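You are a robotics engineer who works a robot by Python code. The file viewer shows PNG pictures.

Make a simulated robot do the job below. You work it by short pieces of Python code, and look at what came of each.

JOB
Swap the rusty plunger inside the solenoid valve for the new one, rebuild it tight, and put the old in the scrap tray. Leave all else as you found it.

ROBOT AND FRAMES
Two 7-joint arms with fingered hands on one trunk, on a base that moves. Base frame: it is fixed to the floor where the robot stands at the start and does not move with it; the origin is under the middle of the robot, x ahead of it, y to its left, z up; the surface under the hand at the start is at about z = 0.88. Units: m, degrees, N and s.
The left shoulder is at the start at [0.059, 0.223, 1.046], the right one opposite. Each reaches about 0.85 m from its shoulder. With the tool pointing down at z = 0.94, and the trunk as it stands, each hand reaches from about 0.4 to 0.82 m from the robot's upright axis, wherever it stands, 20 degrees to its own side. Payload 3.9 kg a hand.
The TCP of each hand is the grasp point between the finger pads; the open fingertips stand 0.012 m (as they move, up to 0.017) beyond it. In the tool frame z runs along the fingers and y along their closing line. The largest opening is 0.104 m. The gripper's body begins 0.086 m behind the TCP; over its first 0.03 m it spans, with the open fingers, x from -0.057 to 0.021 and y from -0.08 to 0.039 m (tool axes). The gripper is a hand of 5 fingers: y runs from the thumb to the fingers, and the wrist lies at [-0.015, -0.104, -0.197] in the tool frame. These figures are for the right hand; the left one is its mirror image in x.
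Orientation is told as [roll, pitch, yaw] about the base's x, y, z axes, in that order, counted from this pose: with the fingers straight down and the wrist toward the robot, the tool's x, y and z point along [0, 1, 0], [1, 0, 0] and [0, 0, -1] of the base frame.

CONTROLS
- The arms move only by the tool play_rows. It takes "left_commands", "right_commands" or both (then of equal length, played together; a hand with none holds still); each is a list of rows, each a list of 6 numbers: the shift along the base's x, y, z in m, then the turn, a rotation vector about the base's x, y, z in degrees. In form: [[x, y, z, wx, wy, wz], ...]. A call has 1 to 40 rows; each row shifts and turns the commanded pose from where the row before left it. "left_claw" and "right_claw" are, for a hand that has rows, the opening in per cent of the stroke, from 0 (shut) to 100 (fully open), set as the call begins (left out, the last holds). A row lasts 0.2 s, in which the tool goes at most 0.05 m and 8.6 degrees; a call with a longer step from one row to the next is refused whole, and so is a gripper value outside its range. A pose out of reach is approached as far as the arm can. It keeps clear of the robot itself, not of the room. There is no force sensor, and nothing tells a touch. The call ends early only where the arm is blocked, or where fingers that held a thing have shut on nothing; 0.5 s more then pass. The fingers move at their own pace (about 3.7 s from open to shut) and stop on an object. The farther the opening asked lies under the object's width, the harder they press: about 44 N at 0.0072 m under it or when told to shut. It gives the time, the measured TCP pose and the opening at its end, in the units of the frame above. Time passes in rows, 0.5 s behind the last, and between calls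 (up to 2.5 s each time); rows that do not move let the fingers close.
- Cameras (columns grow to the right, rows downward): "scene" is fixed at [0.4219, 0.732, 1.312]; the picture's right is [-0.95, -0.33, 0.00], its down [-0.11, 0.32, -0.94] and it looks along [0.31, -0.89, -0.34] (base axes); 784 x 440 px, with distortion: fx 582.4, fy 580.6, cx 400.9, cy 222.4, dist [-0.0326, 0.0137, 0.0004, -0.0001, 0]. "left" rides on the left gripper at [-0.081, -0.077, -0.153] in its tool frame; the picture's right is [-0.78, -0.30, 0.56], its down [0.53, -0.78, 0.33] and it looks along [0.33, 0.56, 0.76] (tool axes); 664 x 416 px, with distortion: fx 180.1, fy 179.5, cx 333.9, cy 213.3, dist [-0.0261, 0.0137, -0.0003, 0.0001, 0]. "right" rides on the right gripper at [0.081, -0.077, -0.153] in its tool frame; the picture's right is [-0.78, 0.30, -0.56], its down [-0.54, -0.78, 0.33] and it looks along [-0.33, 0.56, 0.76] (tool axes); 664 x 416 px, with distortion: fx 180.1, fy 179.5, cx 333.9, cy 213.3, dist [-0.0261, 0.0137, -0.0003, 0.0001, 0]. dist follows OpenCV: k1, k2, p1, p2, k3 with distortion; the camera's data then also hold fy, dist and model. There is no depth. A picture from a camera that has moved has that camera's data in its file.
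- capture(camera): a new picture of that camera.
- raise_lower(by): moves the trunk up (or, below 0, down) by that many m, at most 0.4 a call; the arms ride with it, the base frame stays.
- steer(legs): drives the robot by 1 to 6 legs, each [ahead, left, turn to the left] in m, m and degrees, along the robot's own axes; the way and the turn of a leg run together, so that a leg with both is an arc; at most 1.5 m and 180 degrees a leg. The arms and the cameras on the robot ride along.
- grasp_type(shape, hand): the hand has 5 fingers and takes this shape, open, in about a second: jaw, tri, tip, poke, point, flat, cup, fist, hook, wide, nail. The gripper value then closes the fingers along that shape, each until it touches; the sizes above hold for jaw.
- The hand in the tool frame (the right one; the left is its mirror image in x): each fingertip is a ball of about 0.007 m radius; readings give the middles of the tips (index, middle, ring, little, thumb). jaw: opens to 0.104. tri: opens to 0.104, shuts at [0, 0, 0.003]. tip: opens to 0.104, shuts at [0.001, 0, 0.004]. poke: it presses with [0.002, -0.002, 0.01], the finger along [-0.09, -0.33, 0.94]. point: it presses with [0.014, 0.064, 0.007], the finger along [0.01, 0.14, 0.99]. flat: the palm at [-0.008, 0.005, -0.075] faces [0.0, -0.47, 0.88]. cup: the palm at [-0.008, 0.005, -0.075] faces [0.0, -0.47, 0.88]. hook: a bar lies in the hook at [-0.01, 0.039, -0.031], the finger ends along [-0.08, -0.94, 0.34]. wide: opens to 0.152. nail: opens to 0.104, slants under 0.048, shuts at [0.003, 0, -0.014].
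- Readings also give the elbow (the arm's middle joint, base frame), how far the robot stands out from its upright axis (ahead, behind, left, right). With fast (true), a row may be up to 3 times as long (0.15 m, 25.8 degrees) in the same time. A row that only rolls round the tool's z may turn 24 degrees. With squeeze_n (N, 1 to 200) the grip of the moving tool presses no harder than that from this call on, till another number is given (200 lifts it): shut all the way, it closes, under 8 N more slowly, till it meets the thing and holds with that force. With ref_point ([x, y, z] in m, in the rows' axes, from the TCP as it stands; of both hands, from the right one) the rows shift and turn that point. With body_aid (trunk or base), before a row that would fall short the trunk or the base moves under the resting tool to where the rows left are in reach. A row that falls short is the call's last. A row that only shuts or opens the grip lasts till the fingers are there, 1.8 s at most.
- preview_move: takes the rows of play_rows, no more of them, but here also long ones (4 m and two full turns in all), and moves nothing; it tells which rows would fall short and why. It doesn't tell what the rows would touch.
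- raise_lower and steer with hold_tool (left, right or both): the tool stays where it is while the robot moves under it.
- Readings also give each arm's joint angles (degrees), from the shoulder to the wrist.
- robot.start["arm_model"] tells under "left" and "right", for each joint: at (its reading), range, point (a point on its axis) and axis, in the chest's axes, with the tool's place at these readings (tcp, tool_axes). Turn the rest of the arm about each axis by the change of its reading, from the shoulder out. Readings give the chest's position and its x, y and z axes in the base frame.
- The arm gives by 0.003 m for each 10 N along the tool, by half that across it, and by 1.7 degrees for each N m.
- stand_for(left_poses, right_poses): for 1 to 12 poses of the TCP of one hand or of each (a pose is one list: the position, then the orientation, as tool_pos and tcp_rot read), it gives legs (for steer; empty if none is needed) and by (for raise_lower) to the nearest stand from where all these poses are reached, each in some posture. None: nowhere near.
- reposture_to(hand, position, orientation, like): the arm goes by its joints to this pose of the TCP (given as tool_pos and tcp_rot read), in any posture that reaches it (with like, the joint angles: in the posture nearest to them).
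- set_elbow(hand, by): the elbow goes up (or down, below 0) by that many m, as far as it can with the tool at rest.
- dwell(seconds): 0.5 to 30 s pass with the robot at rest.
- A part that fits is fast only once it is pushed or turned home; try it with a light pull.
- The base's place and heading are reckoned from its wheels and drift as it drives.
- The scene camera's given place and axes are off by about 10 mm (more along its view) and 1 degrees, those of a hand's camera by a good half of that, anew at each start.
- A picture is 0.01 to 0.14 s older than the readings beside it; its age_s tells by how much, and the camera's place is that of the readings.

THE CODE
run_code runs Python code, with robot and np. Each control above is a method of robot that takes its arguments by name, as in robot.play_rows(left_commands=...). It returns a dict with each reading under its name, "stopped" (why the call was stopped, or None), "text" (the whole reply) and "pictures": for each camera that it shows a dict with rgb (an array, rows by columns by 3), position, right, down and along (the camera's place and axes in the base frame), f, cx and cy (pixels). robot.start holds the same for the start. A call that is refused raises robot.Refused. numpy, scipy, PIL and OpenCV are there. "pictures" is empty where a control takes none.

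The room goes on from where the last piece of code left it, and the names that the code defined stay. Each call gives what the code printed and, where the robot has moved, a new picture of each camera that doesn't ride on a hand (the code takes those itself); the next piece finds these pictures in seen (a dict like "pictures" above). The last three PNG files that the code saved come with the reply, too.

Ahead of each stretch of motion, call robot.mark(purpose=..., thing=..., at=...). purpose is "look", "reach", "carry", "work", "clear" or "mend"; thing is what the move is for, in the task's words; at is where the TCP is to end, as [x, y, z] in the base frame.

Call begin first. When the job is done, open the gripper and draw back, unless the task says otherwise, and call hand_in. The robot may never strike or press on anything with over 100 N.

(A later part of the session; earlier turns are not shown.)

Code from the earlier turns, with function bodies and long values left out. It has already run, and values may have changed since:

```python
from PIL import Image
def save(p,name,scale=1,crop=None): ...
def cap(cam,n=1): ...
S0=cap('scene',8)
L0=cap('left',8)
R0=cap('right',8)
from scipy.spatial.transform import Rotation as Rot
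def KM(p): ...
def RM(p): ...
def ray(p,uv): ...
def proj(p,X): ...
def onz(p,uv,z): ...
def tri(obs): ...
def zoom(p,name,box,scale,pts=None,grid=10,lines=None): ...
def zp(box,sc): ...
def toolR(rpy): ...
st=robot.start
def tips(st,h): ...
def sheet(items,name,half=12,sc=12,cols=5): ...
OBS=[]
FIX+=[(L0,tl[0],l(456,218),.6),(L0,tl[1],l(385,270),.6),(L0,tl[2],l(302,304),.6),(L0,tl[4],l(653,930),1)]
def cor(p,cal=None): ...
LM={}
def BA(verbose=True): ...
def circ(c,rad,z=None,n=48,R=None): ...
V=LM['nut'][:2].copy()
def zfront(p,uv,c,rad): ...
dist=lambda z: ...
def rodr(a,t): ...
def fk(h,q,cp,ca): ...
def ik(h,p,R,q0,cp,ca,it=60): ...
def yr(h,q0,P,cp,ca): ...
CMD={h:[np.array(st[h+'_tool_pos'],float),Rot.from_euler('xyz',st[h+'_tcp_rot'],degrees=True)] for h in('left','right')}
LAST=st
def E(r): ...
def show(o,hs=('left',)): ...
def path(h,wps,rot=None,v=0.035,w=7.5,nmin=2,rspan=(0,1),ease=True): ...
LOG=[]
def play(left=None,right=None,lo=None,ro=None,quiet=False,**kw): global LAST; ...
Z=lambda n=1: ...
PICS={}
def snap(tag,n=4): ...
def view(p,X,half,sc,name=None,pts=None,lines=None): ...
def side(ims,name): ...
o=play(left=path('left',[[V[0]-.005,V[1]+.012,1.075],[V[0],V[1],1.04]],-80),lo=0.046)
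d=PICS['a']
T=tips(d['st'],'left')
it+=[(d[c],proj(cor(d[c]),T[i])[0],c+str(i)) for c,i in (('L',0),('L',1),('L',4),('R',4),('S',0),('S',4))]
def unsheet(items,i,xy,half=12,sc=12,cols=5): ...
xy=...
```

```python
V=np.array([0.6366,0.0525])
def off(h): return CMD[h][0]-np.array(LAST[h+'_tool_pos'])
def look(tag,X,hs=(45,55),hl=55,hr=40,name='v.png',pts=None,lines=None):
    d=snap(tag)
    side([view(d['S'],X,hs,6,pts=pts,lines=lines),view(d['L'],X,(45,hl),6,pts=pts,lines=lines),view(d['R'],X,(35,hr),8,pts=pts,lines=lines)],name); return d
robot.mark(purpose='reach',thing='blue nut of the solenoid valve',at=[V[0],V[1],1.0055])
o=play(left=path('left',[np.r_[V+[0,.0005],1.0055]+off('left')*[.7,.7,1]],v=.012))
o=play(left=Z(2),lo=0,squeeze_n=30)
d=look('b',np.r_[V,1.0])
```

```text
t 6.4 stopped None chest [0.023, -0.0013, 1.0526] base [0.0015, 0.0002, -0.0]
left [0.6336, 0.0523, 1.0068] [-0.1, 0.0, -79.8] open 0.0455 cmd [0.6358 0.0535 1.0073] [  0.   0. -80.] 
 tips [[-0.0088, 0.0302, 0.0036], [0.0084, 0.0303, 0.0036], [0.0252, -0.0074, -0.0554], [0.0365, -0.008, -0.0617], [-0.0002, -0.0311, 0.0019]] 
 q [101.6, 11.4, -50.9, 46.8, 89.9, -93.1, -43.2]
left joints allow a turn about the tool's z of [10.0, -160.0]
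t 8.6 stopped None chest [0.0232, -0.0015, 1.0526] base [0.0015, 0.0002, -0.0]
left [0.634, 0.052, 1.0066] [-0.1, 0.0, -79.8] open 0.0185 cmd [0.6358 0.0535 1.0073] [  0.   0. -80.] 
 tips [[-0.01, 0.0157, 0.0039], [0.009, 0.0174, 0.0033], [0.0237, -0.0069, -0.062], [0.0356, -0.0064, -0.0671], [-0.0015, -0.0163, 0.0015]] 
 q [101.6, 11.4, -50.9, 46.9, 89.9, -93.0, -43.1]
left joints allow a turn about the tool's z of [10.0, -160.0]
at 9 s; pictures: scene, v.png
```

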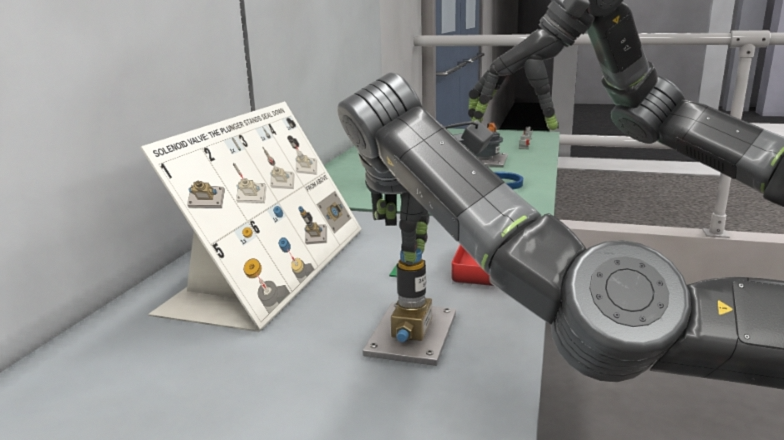

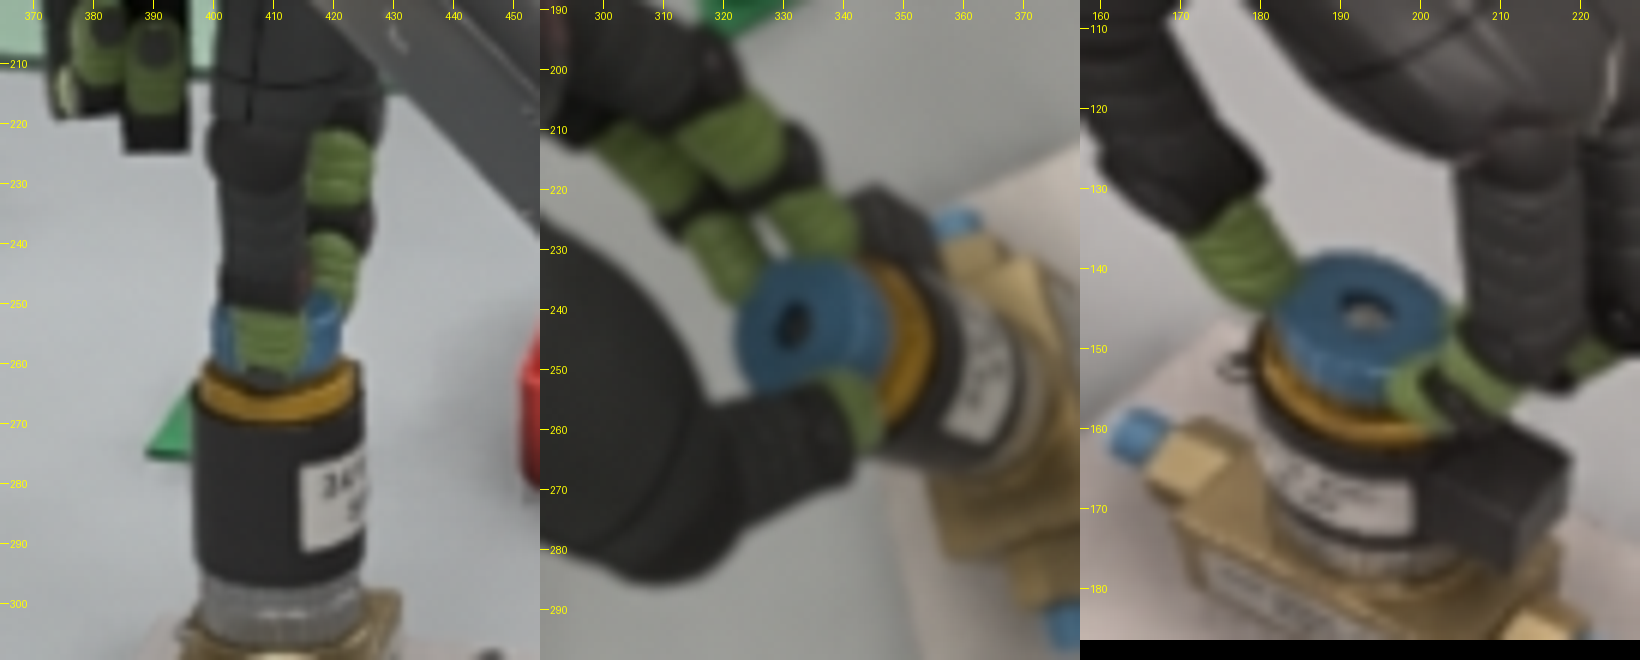

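```python
def spin(deg,w=12):
    return path('left',[CMD['left'][0]],None,nmin=2)*0 if deg==0 else _spin(deg,w)
def _spin(deg,w):
    n=1
    while True:
        k=np.arange(n)+.5; vel=np.minimum(1,np.minimum(k,n-k)/1.5); a=vel/vel.sum()*deg
        if np.abs(a).max()<=w: break
        n+=1
    r_=Z(n); r_[:,5]=a; return r_
def gc(o,h='left'):
    t=np.array(o[h+'_fingertips'])[[0,1,4]]
    A=2*(t[1:,:2]-t[0,:2]); b=(t[1:,:2]**2).sum(1)-(t[0,:2]**2).sum(); c=np.linalg.solve(A,b)
    W=np.array(o[h+'_tool_pos'])+toolR(o[h+'_tcp_rot'])@np.r_[c,t[:,2].mean()]
    print('grasp centre tool',(c*1000).round(1),'r',round(np.linalg.norm(t[0,:2]-c)*1000,1),'base',W.round(4)); return W
gc(o)
robot.mark(purpose='work',thing='blue nut of the solenoid valve',at=[V[0],V[1],1.006])
o=play(left=spin(145)); gc(o)
d=look('c',np.r_[V,1.0])
```

```text
grasp centre tool [0.9 1.5] r 17.9 base [0.6351 0.0507 1.0037]
t 11.8 stopped None chest [0.0239, -0.0026, 1.0539] base [0.0015, 0.0002, -0.0]
left [0.6348, 0.0513, 1.0072] [-0.1, -0.2, 65.3] open 0.0172 cmd [0.6358 0.0535 1.0073] [ 0.  0. 65.] 
 tips [[-0.0079, 0.0163, 0.0037], [0.009, 0.0163, 0.0023], [0.025, -0.0054, -0.0658], [0.0369, -0.005, -0.0699], [-0.0027, -0.0183, 0.0022]] 
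 q [118.3, -3.9, -92.8, 45.4, 69.5, -112.9, 104.9]
left joints allow a turn about the tool's z of [160.0, -10.0]
grasp centre tool [ 0.6 -0.1] r 18.5 base [0.6343 0.0514 1.0045]
at 12 s; pictures: scene, v.png
```

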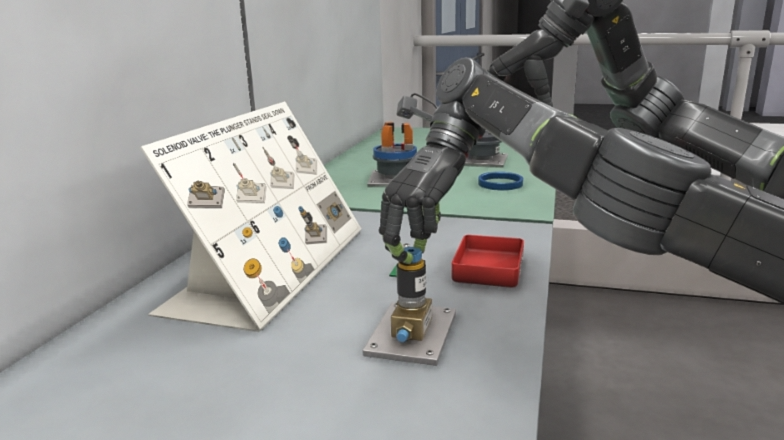

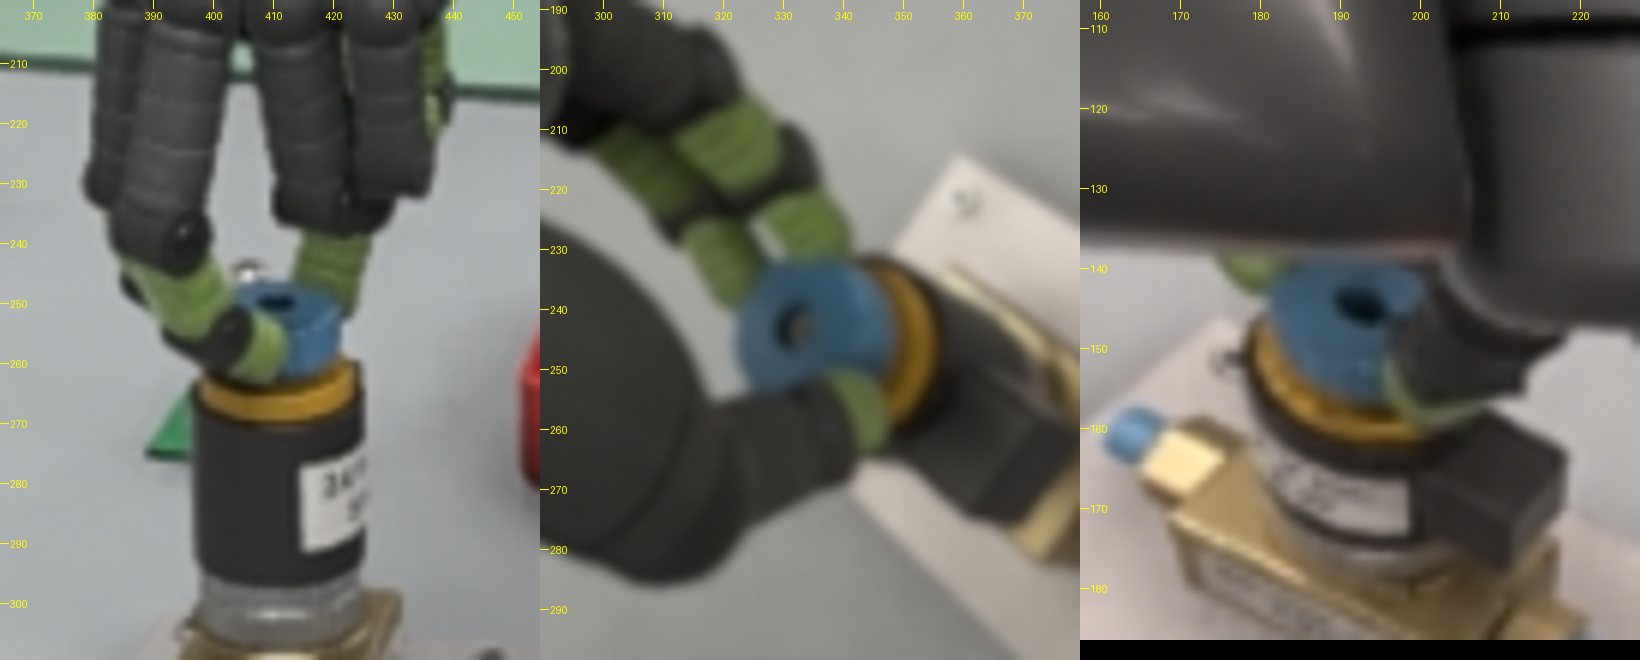

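```python
def holez(p,v0=250,show_=True):
    im=p['rgb'].astype(float); v0=int(v0)
    sub=im[v0-3:v0+4,406:415,2]; wgt=np.clip(np.median(sub)*.85-sub,0,None)
    vv,uu=np.mgrid[v0-3:v0+4,406:415]; uv=((wgt*uu).sum()/wgt.sum(),(wgt*vv).sum()/wgt.sum())
    z=zfront(cor(p),uv,V,0); print('hole',np.round(uv,2),round(z,4)); return z
holez(S0);holez(PICS['a']['S']);holez(PICS['c']['S'])
def regrip(back,z,op=0.040,sq=30,xy=None):
    play(left=Z(1),lo=op,quiet=True)
    tgt=np.r_[CMD['left'][0][:2] if xy is None else xy,z]
    r_=spin(back,20); r_[0,:3]=tgt-CMD['left'][0]
    o=play(left=r_,quiet=True); print('open at',o['left_tool_pos'],o['left_opening'])
    dd=cap('scene',4); dd['cam']='S'
    o=play(left=Z(1),lo=0,squeeze_n=sq,quiet=True); print('grip',o['t'],o['left_opening']); gc(o); return dd
dd=regrip(-145,1.0075); holez(dd)
r_=spin(145); r_[-1,2]=.0032
o=play(left=r_); gc(o)
d=look('d',np.r_[V,1.0]); holez(d['S'],249)
```

```text
hole [410.32 250.47] 1.0076
hole [410.49 250.48] 1.0076
hole [409.91 250.59] 1.0074
open at [0.6341, 0.0537, 1.0068] 0.0398
grip 18.1 0.0179
grasp centre tool [1.4 0.7] r 17.9 base [0.6355 0.0532 1.0034]
hole [407.81 252.93] 1.0041
t 21.4 stopped None chest [0.0244, -0.002, 1.0517] base [0.0015, 0.0002, -0.0]
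left [0.6357, 0.0501, 1.0077] [-0.1, 0.2, 65.1] open 0.0159 cmd [0.6358 0.0535 1.0107] [ 0.  0. 65.] 
 tips [[-0.0123, 0.0125, 0.0038], [0.0116, 0.0168, 0.0026], [0.025, -0.0042, -0.0657], [0.037, -0.0052, -0.0703], [-0.0022, -0.0175, 0.0022]] 
 q [119.5, -4.0, -94.7, 45.0, 72.0, -112.1, 104.8]
left joints allow a turn about the tool's z of [160.0, -10.0]
grasp centre tool [2.2 0.7] r 18.7 base [0.634  0.0516 1.0048]
hole [409.73 249.94] 1.0084
at 21 s; pictures: scene, v.png
```

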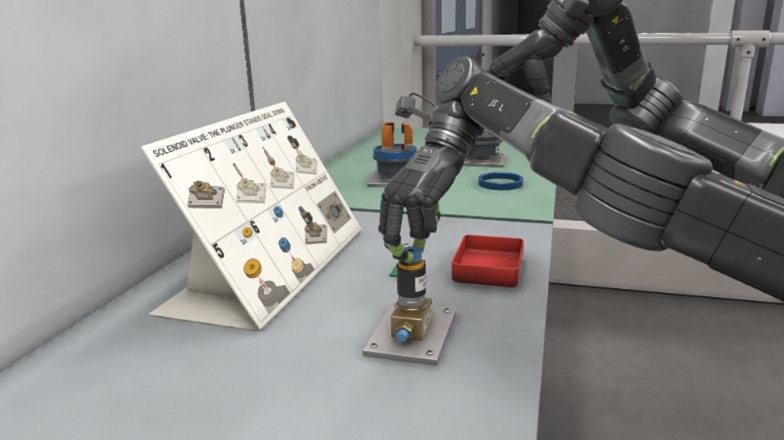

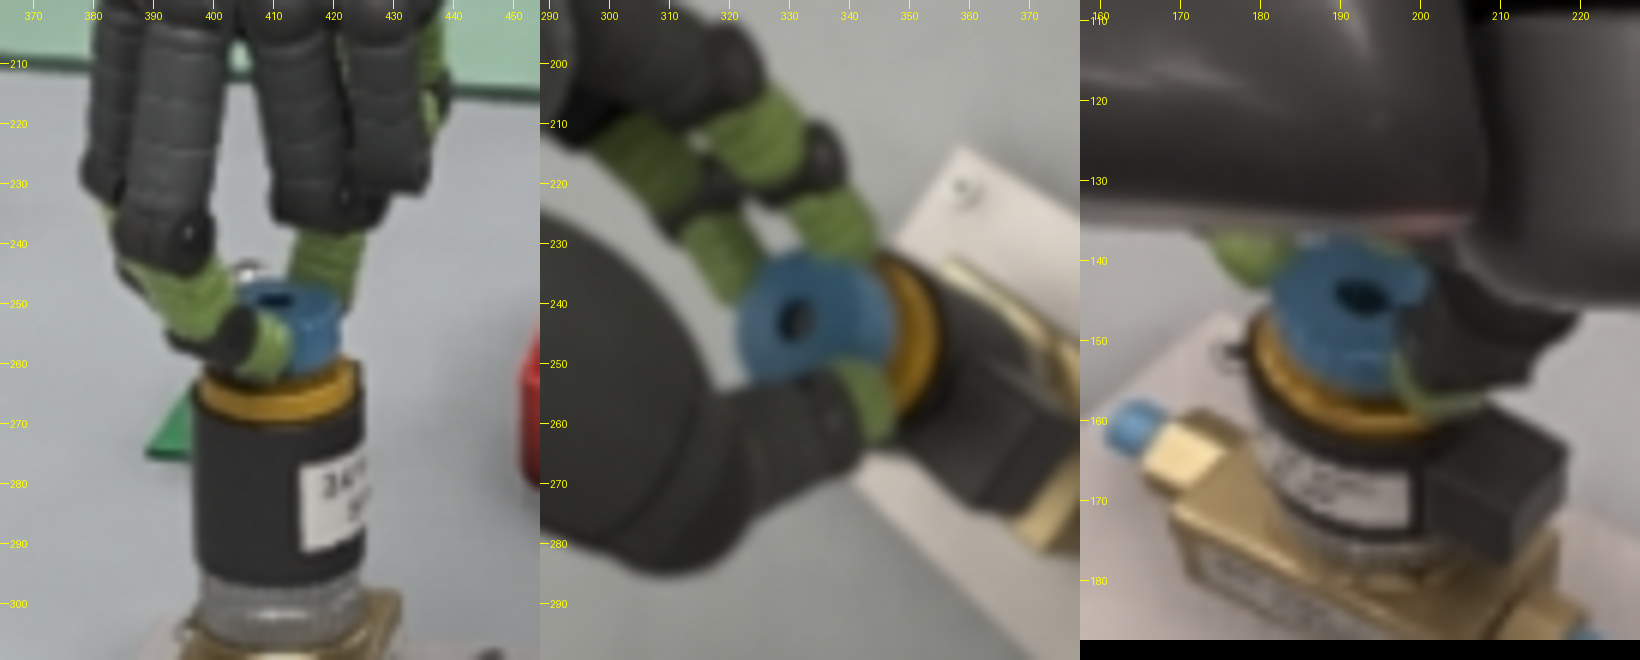

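```python
side([zoom(p,None,(394,240,428,274),10,grid=2) for p in (PICS['a']['S'],PICS['c']['S'],dd,PICS['d']['S'])],'a.png')
for p in (S0,PICS['a']['S'],PICS['c']['S'],PICS['d']['S']):
    print(p['rgb'][244:256,409:412,2].mean(1).round(), p['rgb'][258:266,414:417,2].mean(1).round())
```

```text
[178. 189. 192. 201. 214. 195. 109. 115. 188. 217. 214. 177.] [149. 150. 146. 135.  96.  56.  35.  43.]
[124. 153. 159. 139. 132. 130.  81.  82. 122. 141. 147. 140.] [129. 128. 127. 118.  84.  44.  24.  35.]
[173. 180. 160. 122. 116.  78.  46.  61.  92. 101. 108.  97.] [121. 121. 120. 107.  73.  39.  21.  34.]
[171. 175. 139. 108. 104.  61.  45.  74.  97. 103. 103.  98.] [112. 112. 109.  91.  56.  34.  19.  33.]
at 21 s; pictures: a.png
```

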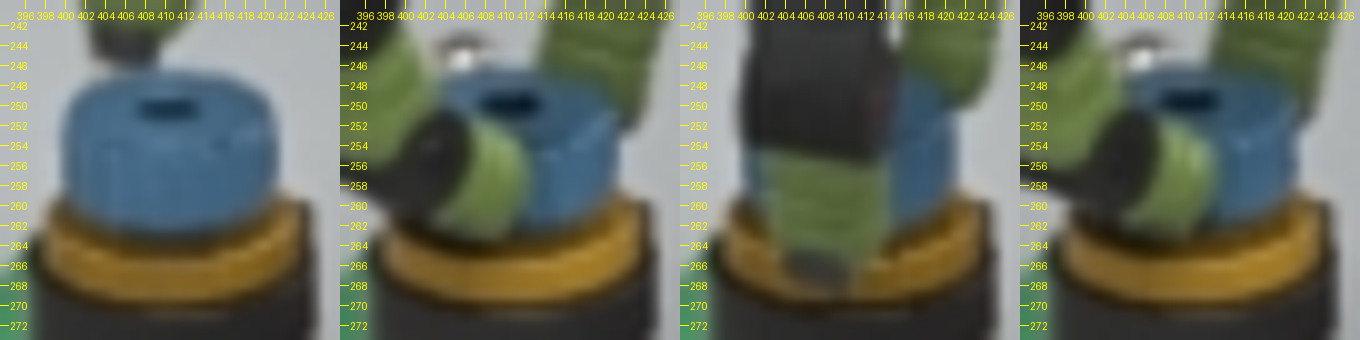

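```python
def holev(p):
    pr=p['rgb'][238:256,409:412,2].mean(1); i=int(np.argmin(pr[1:-1]))+1
    a,b,c=pr[i-1:i+2]; return 238+i+.5*(a-c)/(a-2*b+c)
turned=290; vprev=holev(PICS['d']['S']); print(vprev)
def nut_stroke():
    global turned,vprev
    regrip(-145,1.007+turned/360*.00125,op=.036,sq=16)
    r_=spin(145,14); r_[-1,2]=.003; r_[-1,5],r_[-2,5]=r_[-1,5],r_[-2,5]
    o=play(left=r_,quiet=True); turned+=145; gc(o); print(o['left_tool_pos'],CMD['left'][0].round(4),o['left_fingertips'][:2])
    d=look('n%d'%turned,np.r_[V,1.0]); v=holev(d['S']); print('turned',turned,'v',round(v,2)); free=vprev-v>1.0; vprev=v
    return free or bool(o['stopped'])
for k in range(2):
    if nut_stroke(): print('free?');break
```

```text
249.85971223021582
open at [0.6339, 0.0532, 1.008] 0.0357
grip 26.9 0.0194
grasp centre tool [1.8 1. ] r 19.0 base [0.6355 0.0528 1.003 ]
grasp centre tool [-0.2  0.8] r 17.3 base [0.636  0.0521 1.0042]
[0.6354, 0.0514, 1.008] [0.6358 0.0535 1.011 ] [[-0.009, 0.0158, 0.0044], [0.009, 0.0155, 0.004]]
turned 435 v 249.33
open at [0.6355, 0.053, 1.0099] 0.0351
grip 35.1 0.0195
grasp centre tool [1.1 0.6] r 19.0 base [0.6369 0.0521 1.0058]
grasp centre tool [ 0.5 -0.2] r 18.3 base [0.6353 0.0521 1.0061]
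[0.6358, 0.0521, 1.01] [0.6358 0.0535 1.0115] [[-0.0102, 0.0147, 0.0051], [0.0092, 0.0159, 0.0043]]
turned 580 v 249.18
at 38 s; pictures: scene, v.png
```

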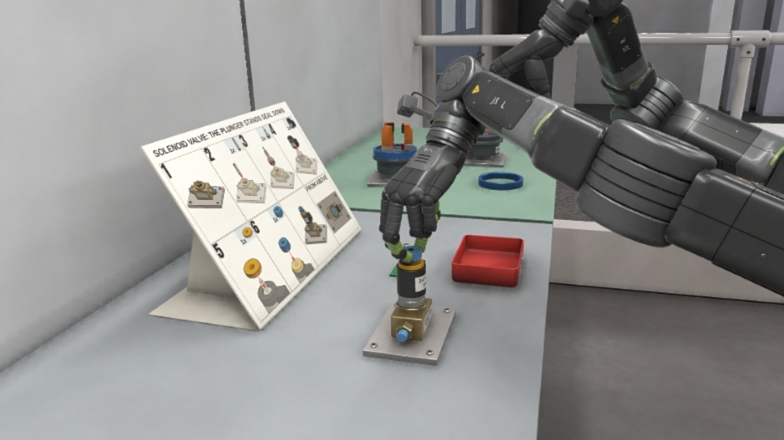

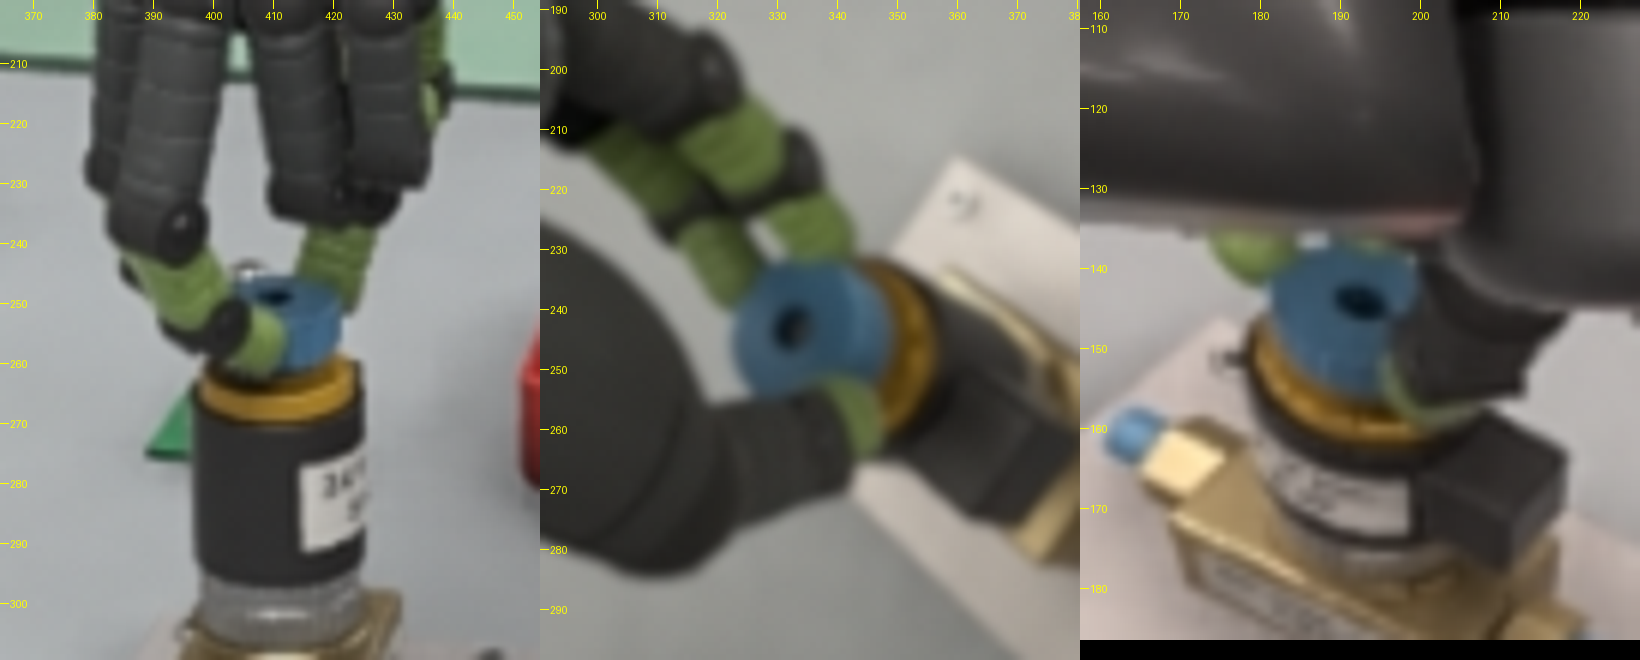

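```python
for k in range(2):
    if nut_stroke(): print('free?');break
side([zoom(PICS[k]['S'],None,(394,238,428,274),8,grid=2) for k in PICS if k[0]=='n'],'a.png')
```

```text
open at [0.6338, 0.0531, 1.0108] 0.0361
grip 43.4 0.0198
grasp centre tool [1.6 0.3] r 18.7 base [0.6364 0.0526 1.0056]
grasp centre tool [ 0.2 -0.2] r 18.6 base [0.6365 0.0526 1.0058]
[0.6367, 0.0527, 1.0092] [0.6358 0.0535 1.012 ] [[-0.0097, 0.0156, 0.0032], [0.008, 0.0167, 0.0042]]
turned 725 v 248.76
open at [0.634, 0.0526, 1.0097] 0.0339
grip 51.7 0.0205
grasp centre tool [2.5 0.3] r 19.2 base [0.6366 0.0532 1.0059]
grasp centre tool [0.8 0. ] r 18.6 base [0.6358 0.051  1.0076]
[0.6365, 0.0507, 1.0108] [0.6358 0.0535 1.0125] [[-0.009, 0.0158, 0.0034], [0.0083, 0.017, 0.004]]
turned 870 v 248.32
at 55 s; pictures: scene, v.png, a.png
```

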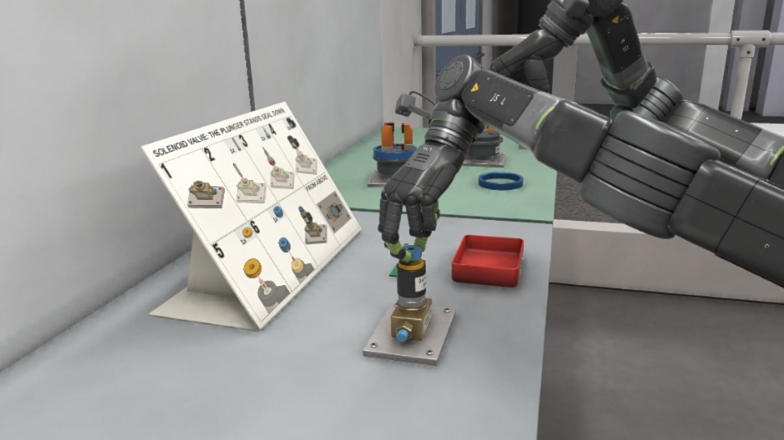

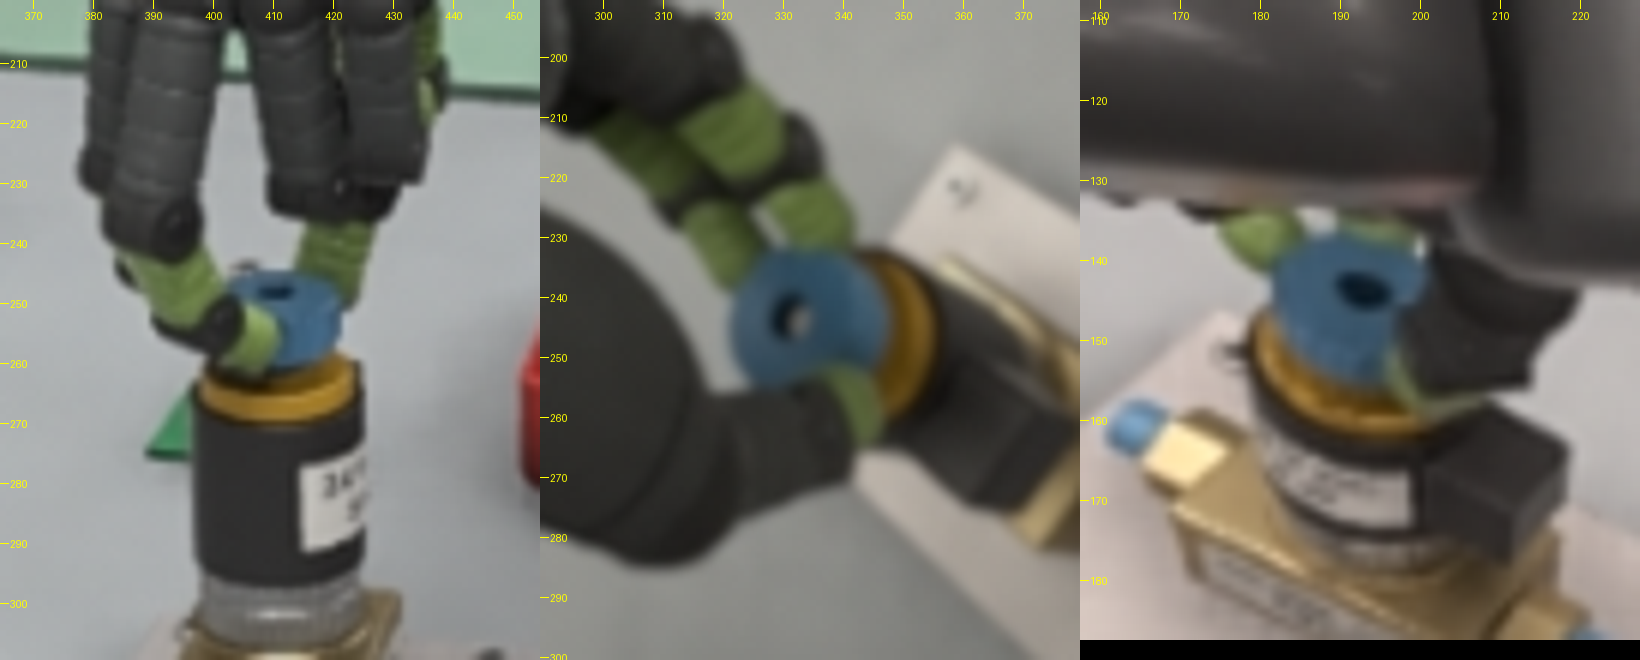

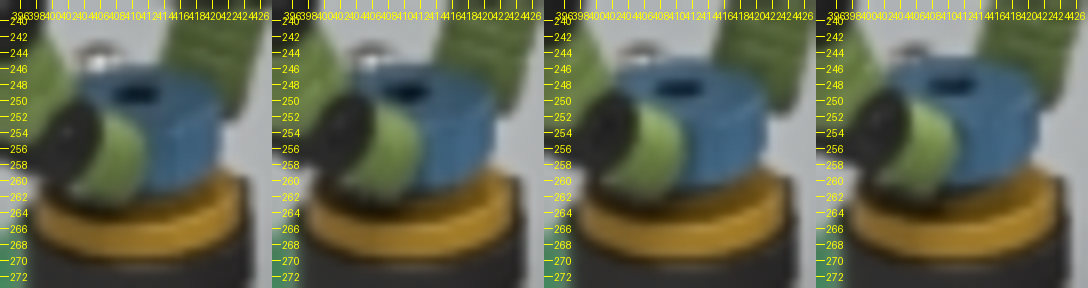

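```python
for k in range(2):
    if nut_stroke(): print('free?');break
side([zoom(PICS[k]['S'],None,(394,238,428,274),8,grid=5) for k in PICS if k[0]=='n'][-5:],'a.png')
```

```text
open at [0.6336, 0.0529, 1.0103] 0.0341
grip 60.3 0.0199
grasp centre tool [3.5 1.2] r 18.9 base [0.6372 0.0521 1.0055]
grasp centre tool [2.5 0.9] r 18.5 base [0.6356 0.0519 1.0059]
[0.6375, 0.05, 1.0093] [0.6358 0.0535 1.013 ] [[-0.0093, 0.0151, 0.0042], [0.009, 0.0182, 0.0029]]
turned 1015 v 247.96
open at [0.635, 0.0533, 1.0099] 0.0368
grip 68.7 0.0214
grasp centre tool [1.3 1.2] r 18.6 base [0.6369 0.0524 1.0061]
grasp centre tool [ 1.1 -0.3] r 18.3 base [0.6335 0.0524 1.0093]
[0.6346, 0.0521, 1.0127] [0.6358 0.0535 1.0135] [[-0.0077, 0.0158, 0.0038], [0.0083, 0.0166, 0.0041]]
turned 1160 v 246.77
free?
at 72 s; pictures: scene, v.png, a.png
```

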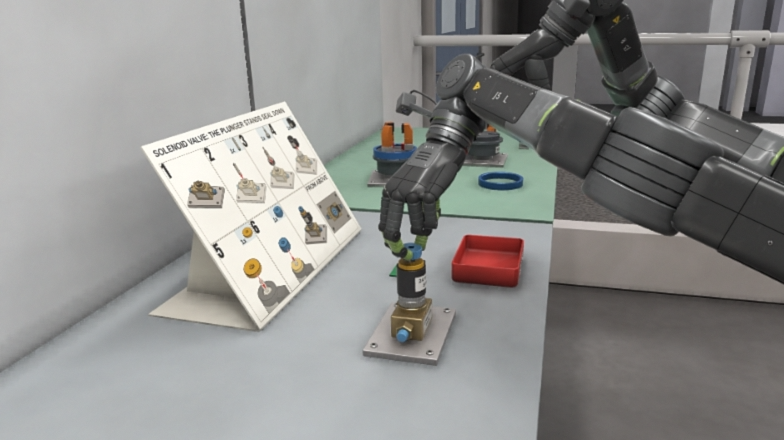

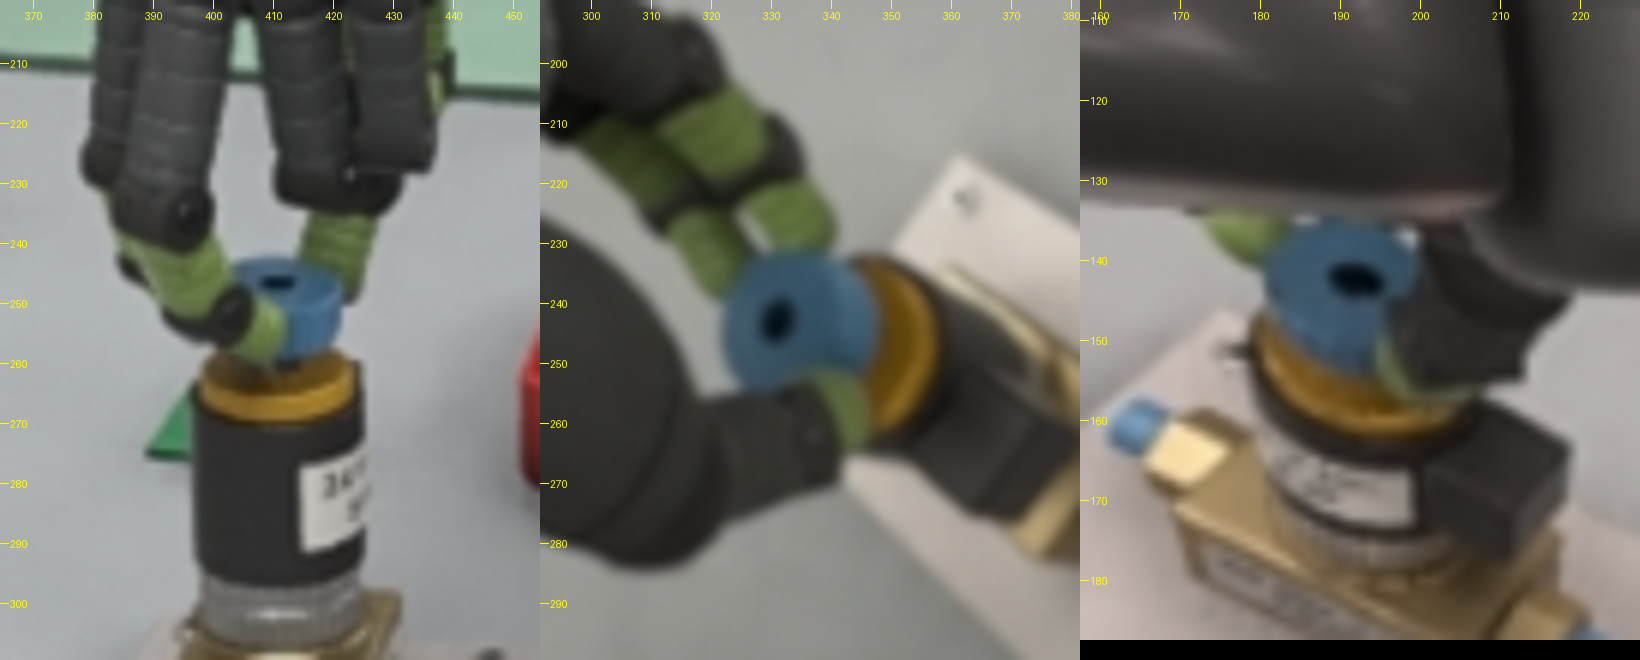

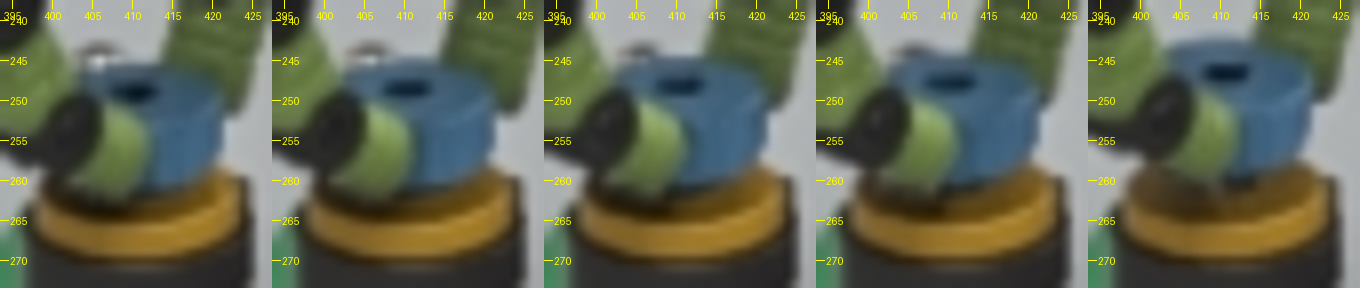

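```python
PN=np.array([0.60,0.20]); ZT=0.883
robot.mark(purpose='carry',thing='blue nut of the solenoid valve',at=[PN[0],PN[1],.895])
c=CMD['left'][0].copy()
rows=path('left',[c+[0,0,.028],[0.612,0.16,1.035],np.r_[PN,.98],np.r_[PN,.903]],0,v=.028,rspan=(.1,.85))
rows=np.vstack([[[0,0,.003,0,0,0]],rows]); rows[-4,2]-=.003
o=play(left=rows); gc(o)
d=look('e',np.r_[PN,.895])
side([view(d['S'],np.r_[V,.99],30,12),view(d['R'],np.r_[V,.99],30,12)],'a.png'); save(d['L'],'l.png',2)
```

```text
t 75.8 stopped None chest [0.0224, -0.0003, 1.0537] base [0.0015, 0.0002, -0.0]
left [0.5999, 0.1987, 0.9024] [-0.1, 0.0, 0.1] open 0.0203 cmd [0.6   0.2   0.903] [ 0.  0. -0.] 
 tips [[-0.0077, 0.0158, 0.0038], [0.0104, 0.0183, 0.0045], [0.0243, -0.0047, -0.0659], [0.0367, -0.0051, -0.0696], [0.0007, -0.0173, 0.0033]] 
 q [112.2, 45.9, -97.0, 99.7, 67.5, -69.2, 59.1]
left joints allow a turn about the tool's z of [130.0, -130.0]
grasp centre tool [3.6 1. ] r 18.6 base [0.6009 0.2023 0.8985]
at 76 s; pictures: scene, v.png, a.png, l.png
```

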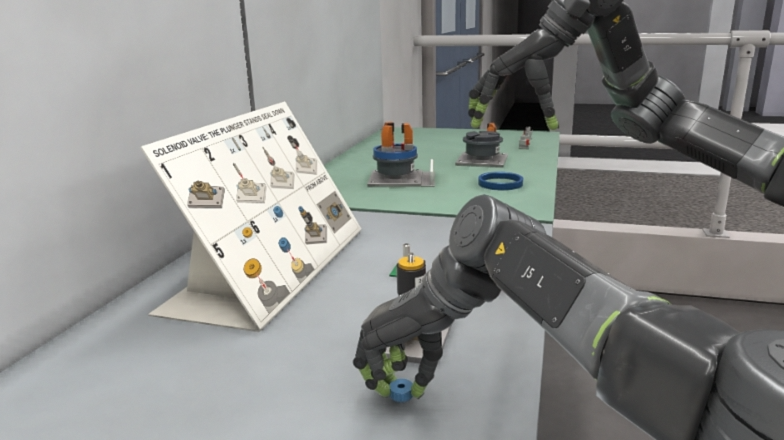

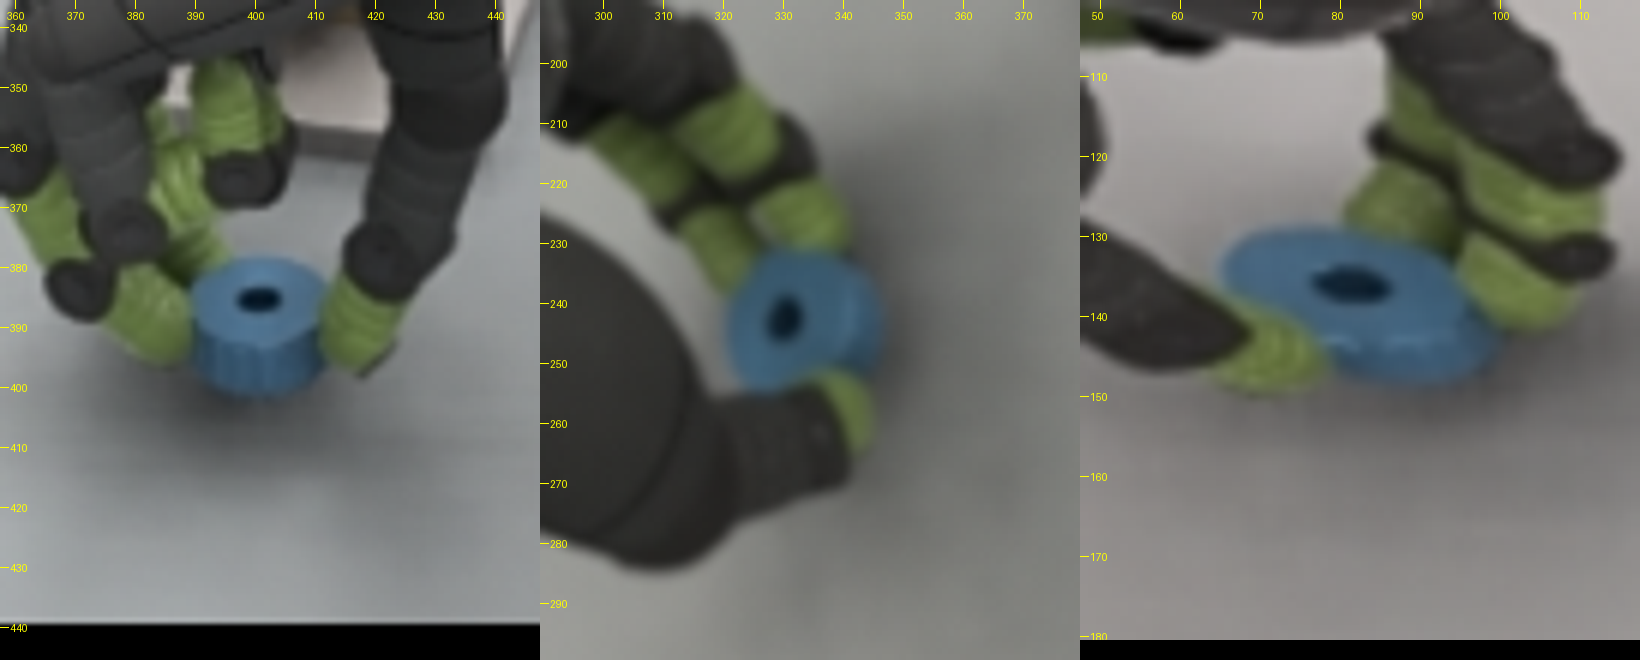

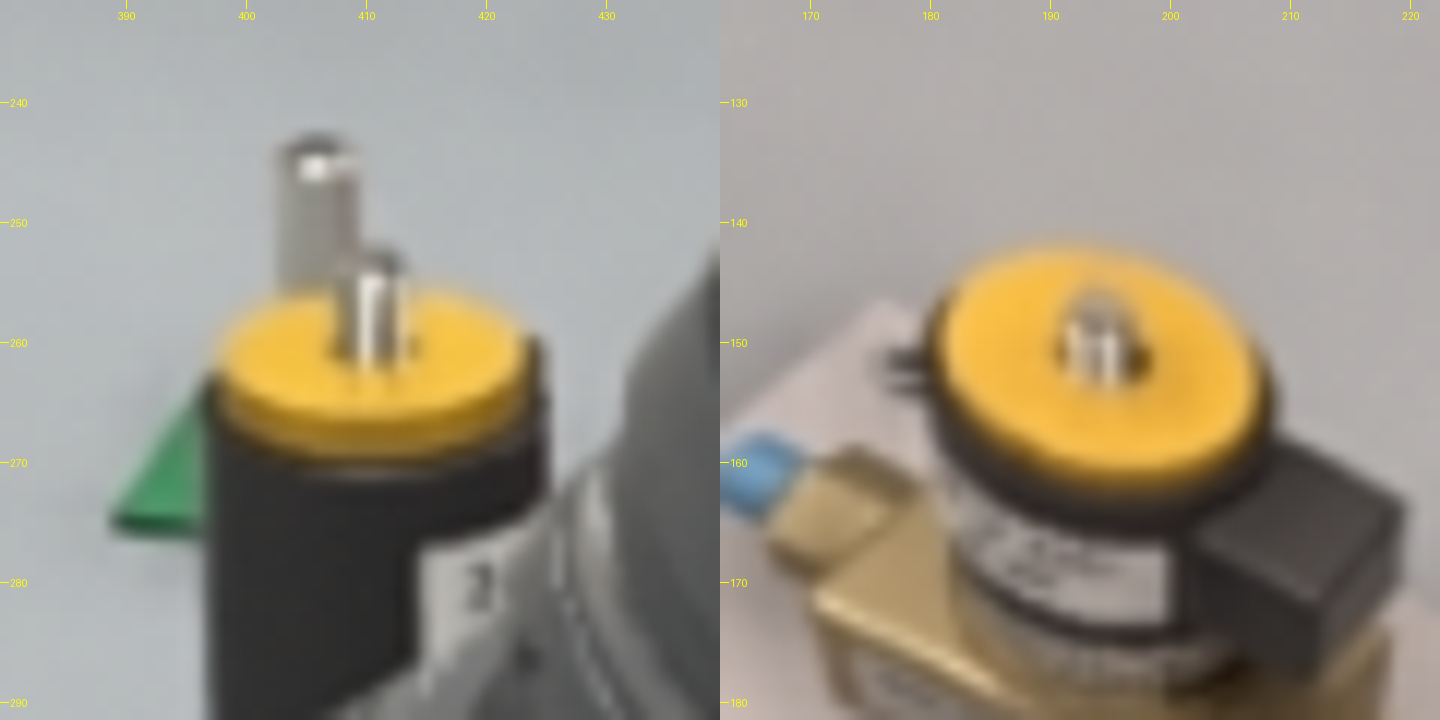

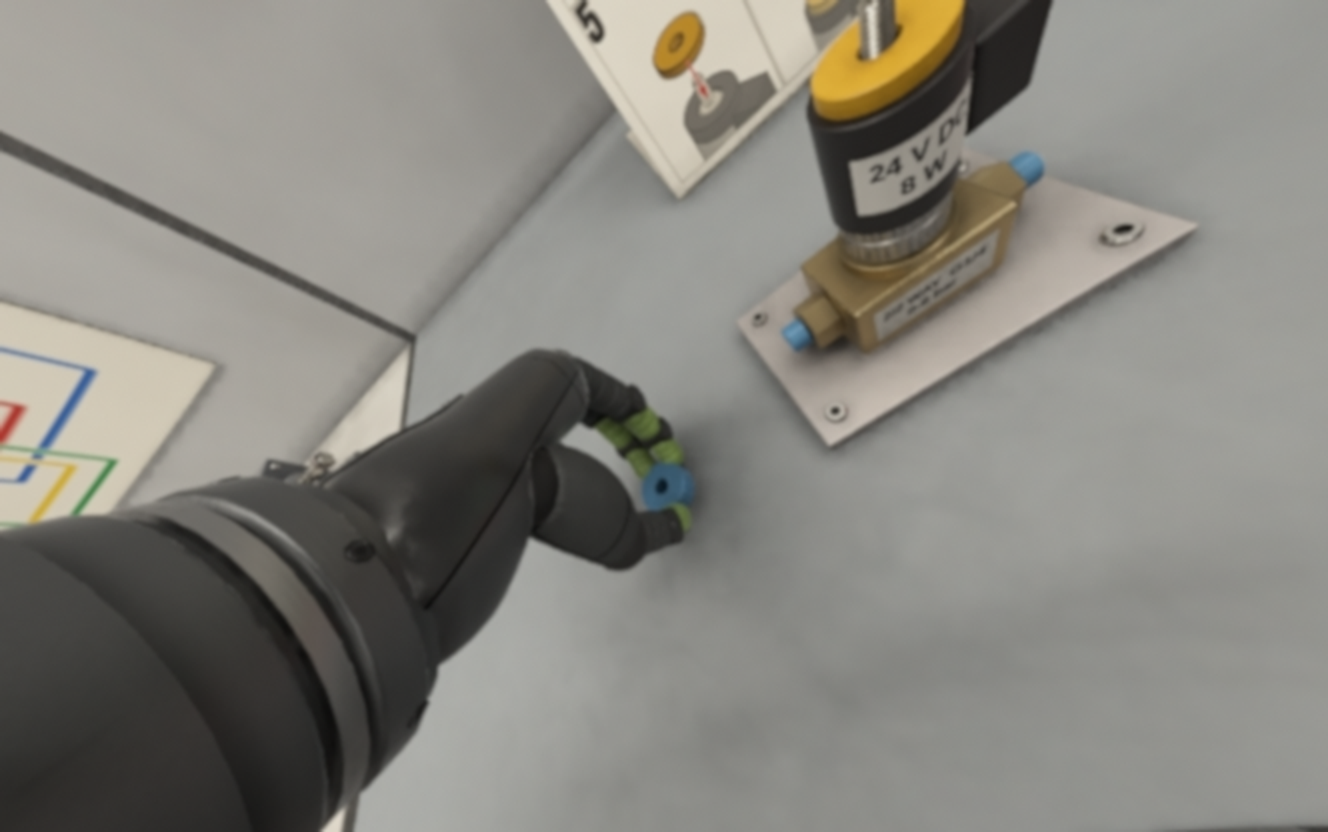

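```python
d=PICS['e']
it=[(d['L'],proj(cor(d['L']),LM[n])[0],n) for n in ('cNL','cNR','cFL','sNL','sNR','sFL','bBL')]
X=[.601,.2015,.9025]
it+=[(d[c],proj(cor(d[c]),X)[0],'nutE') for c in 'SLR']
sheet(it,'a.png')
zoom(d['L'],'l.png',(385,0,535,150),8)
```

```text
at 76 s; pictures: a.png, l.png
```

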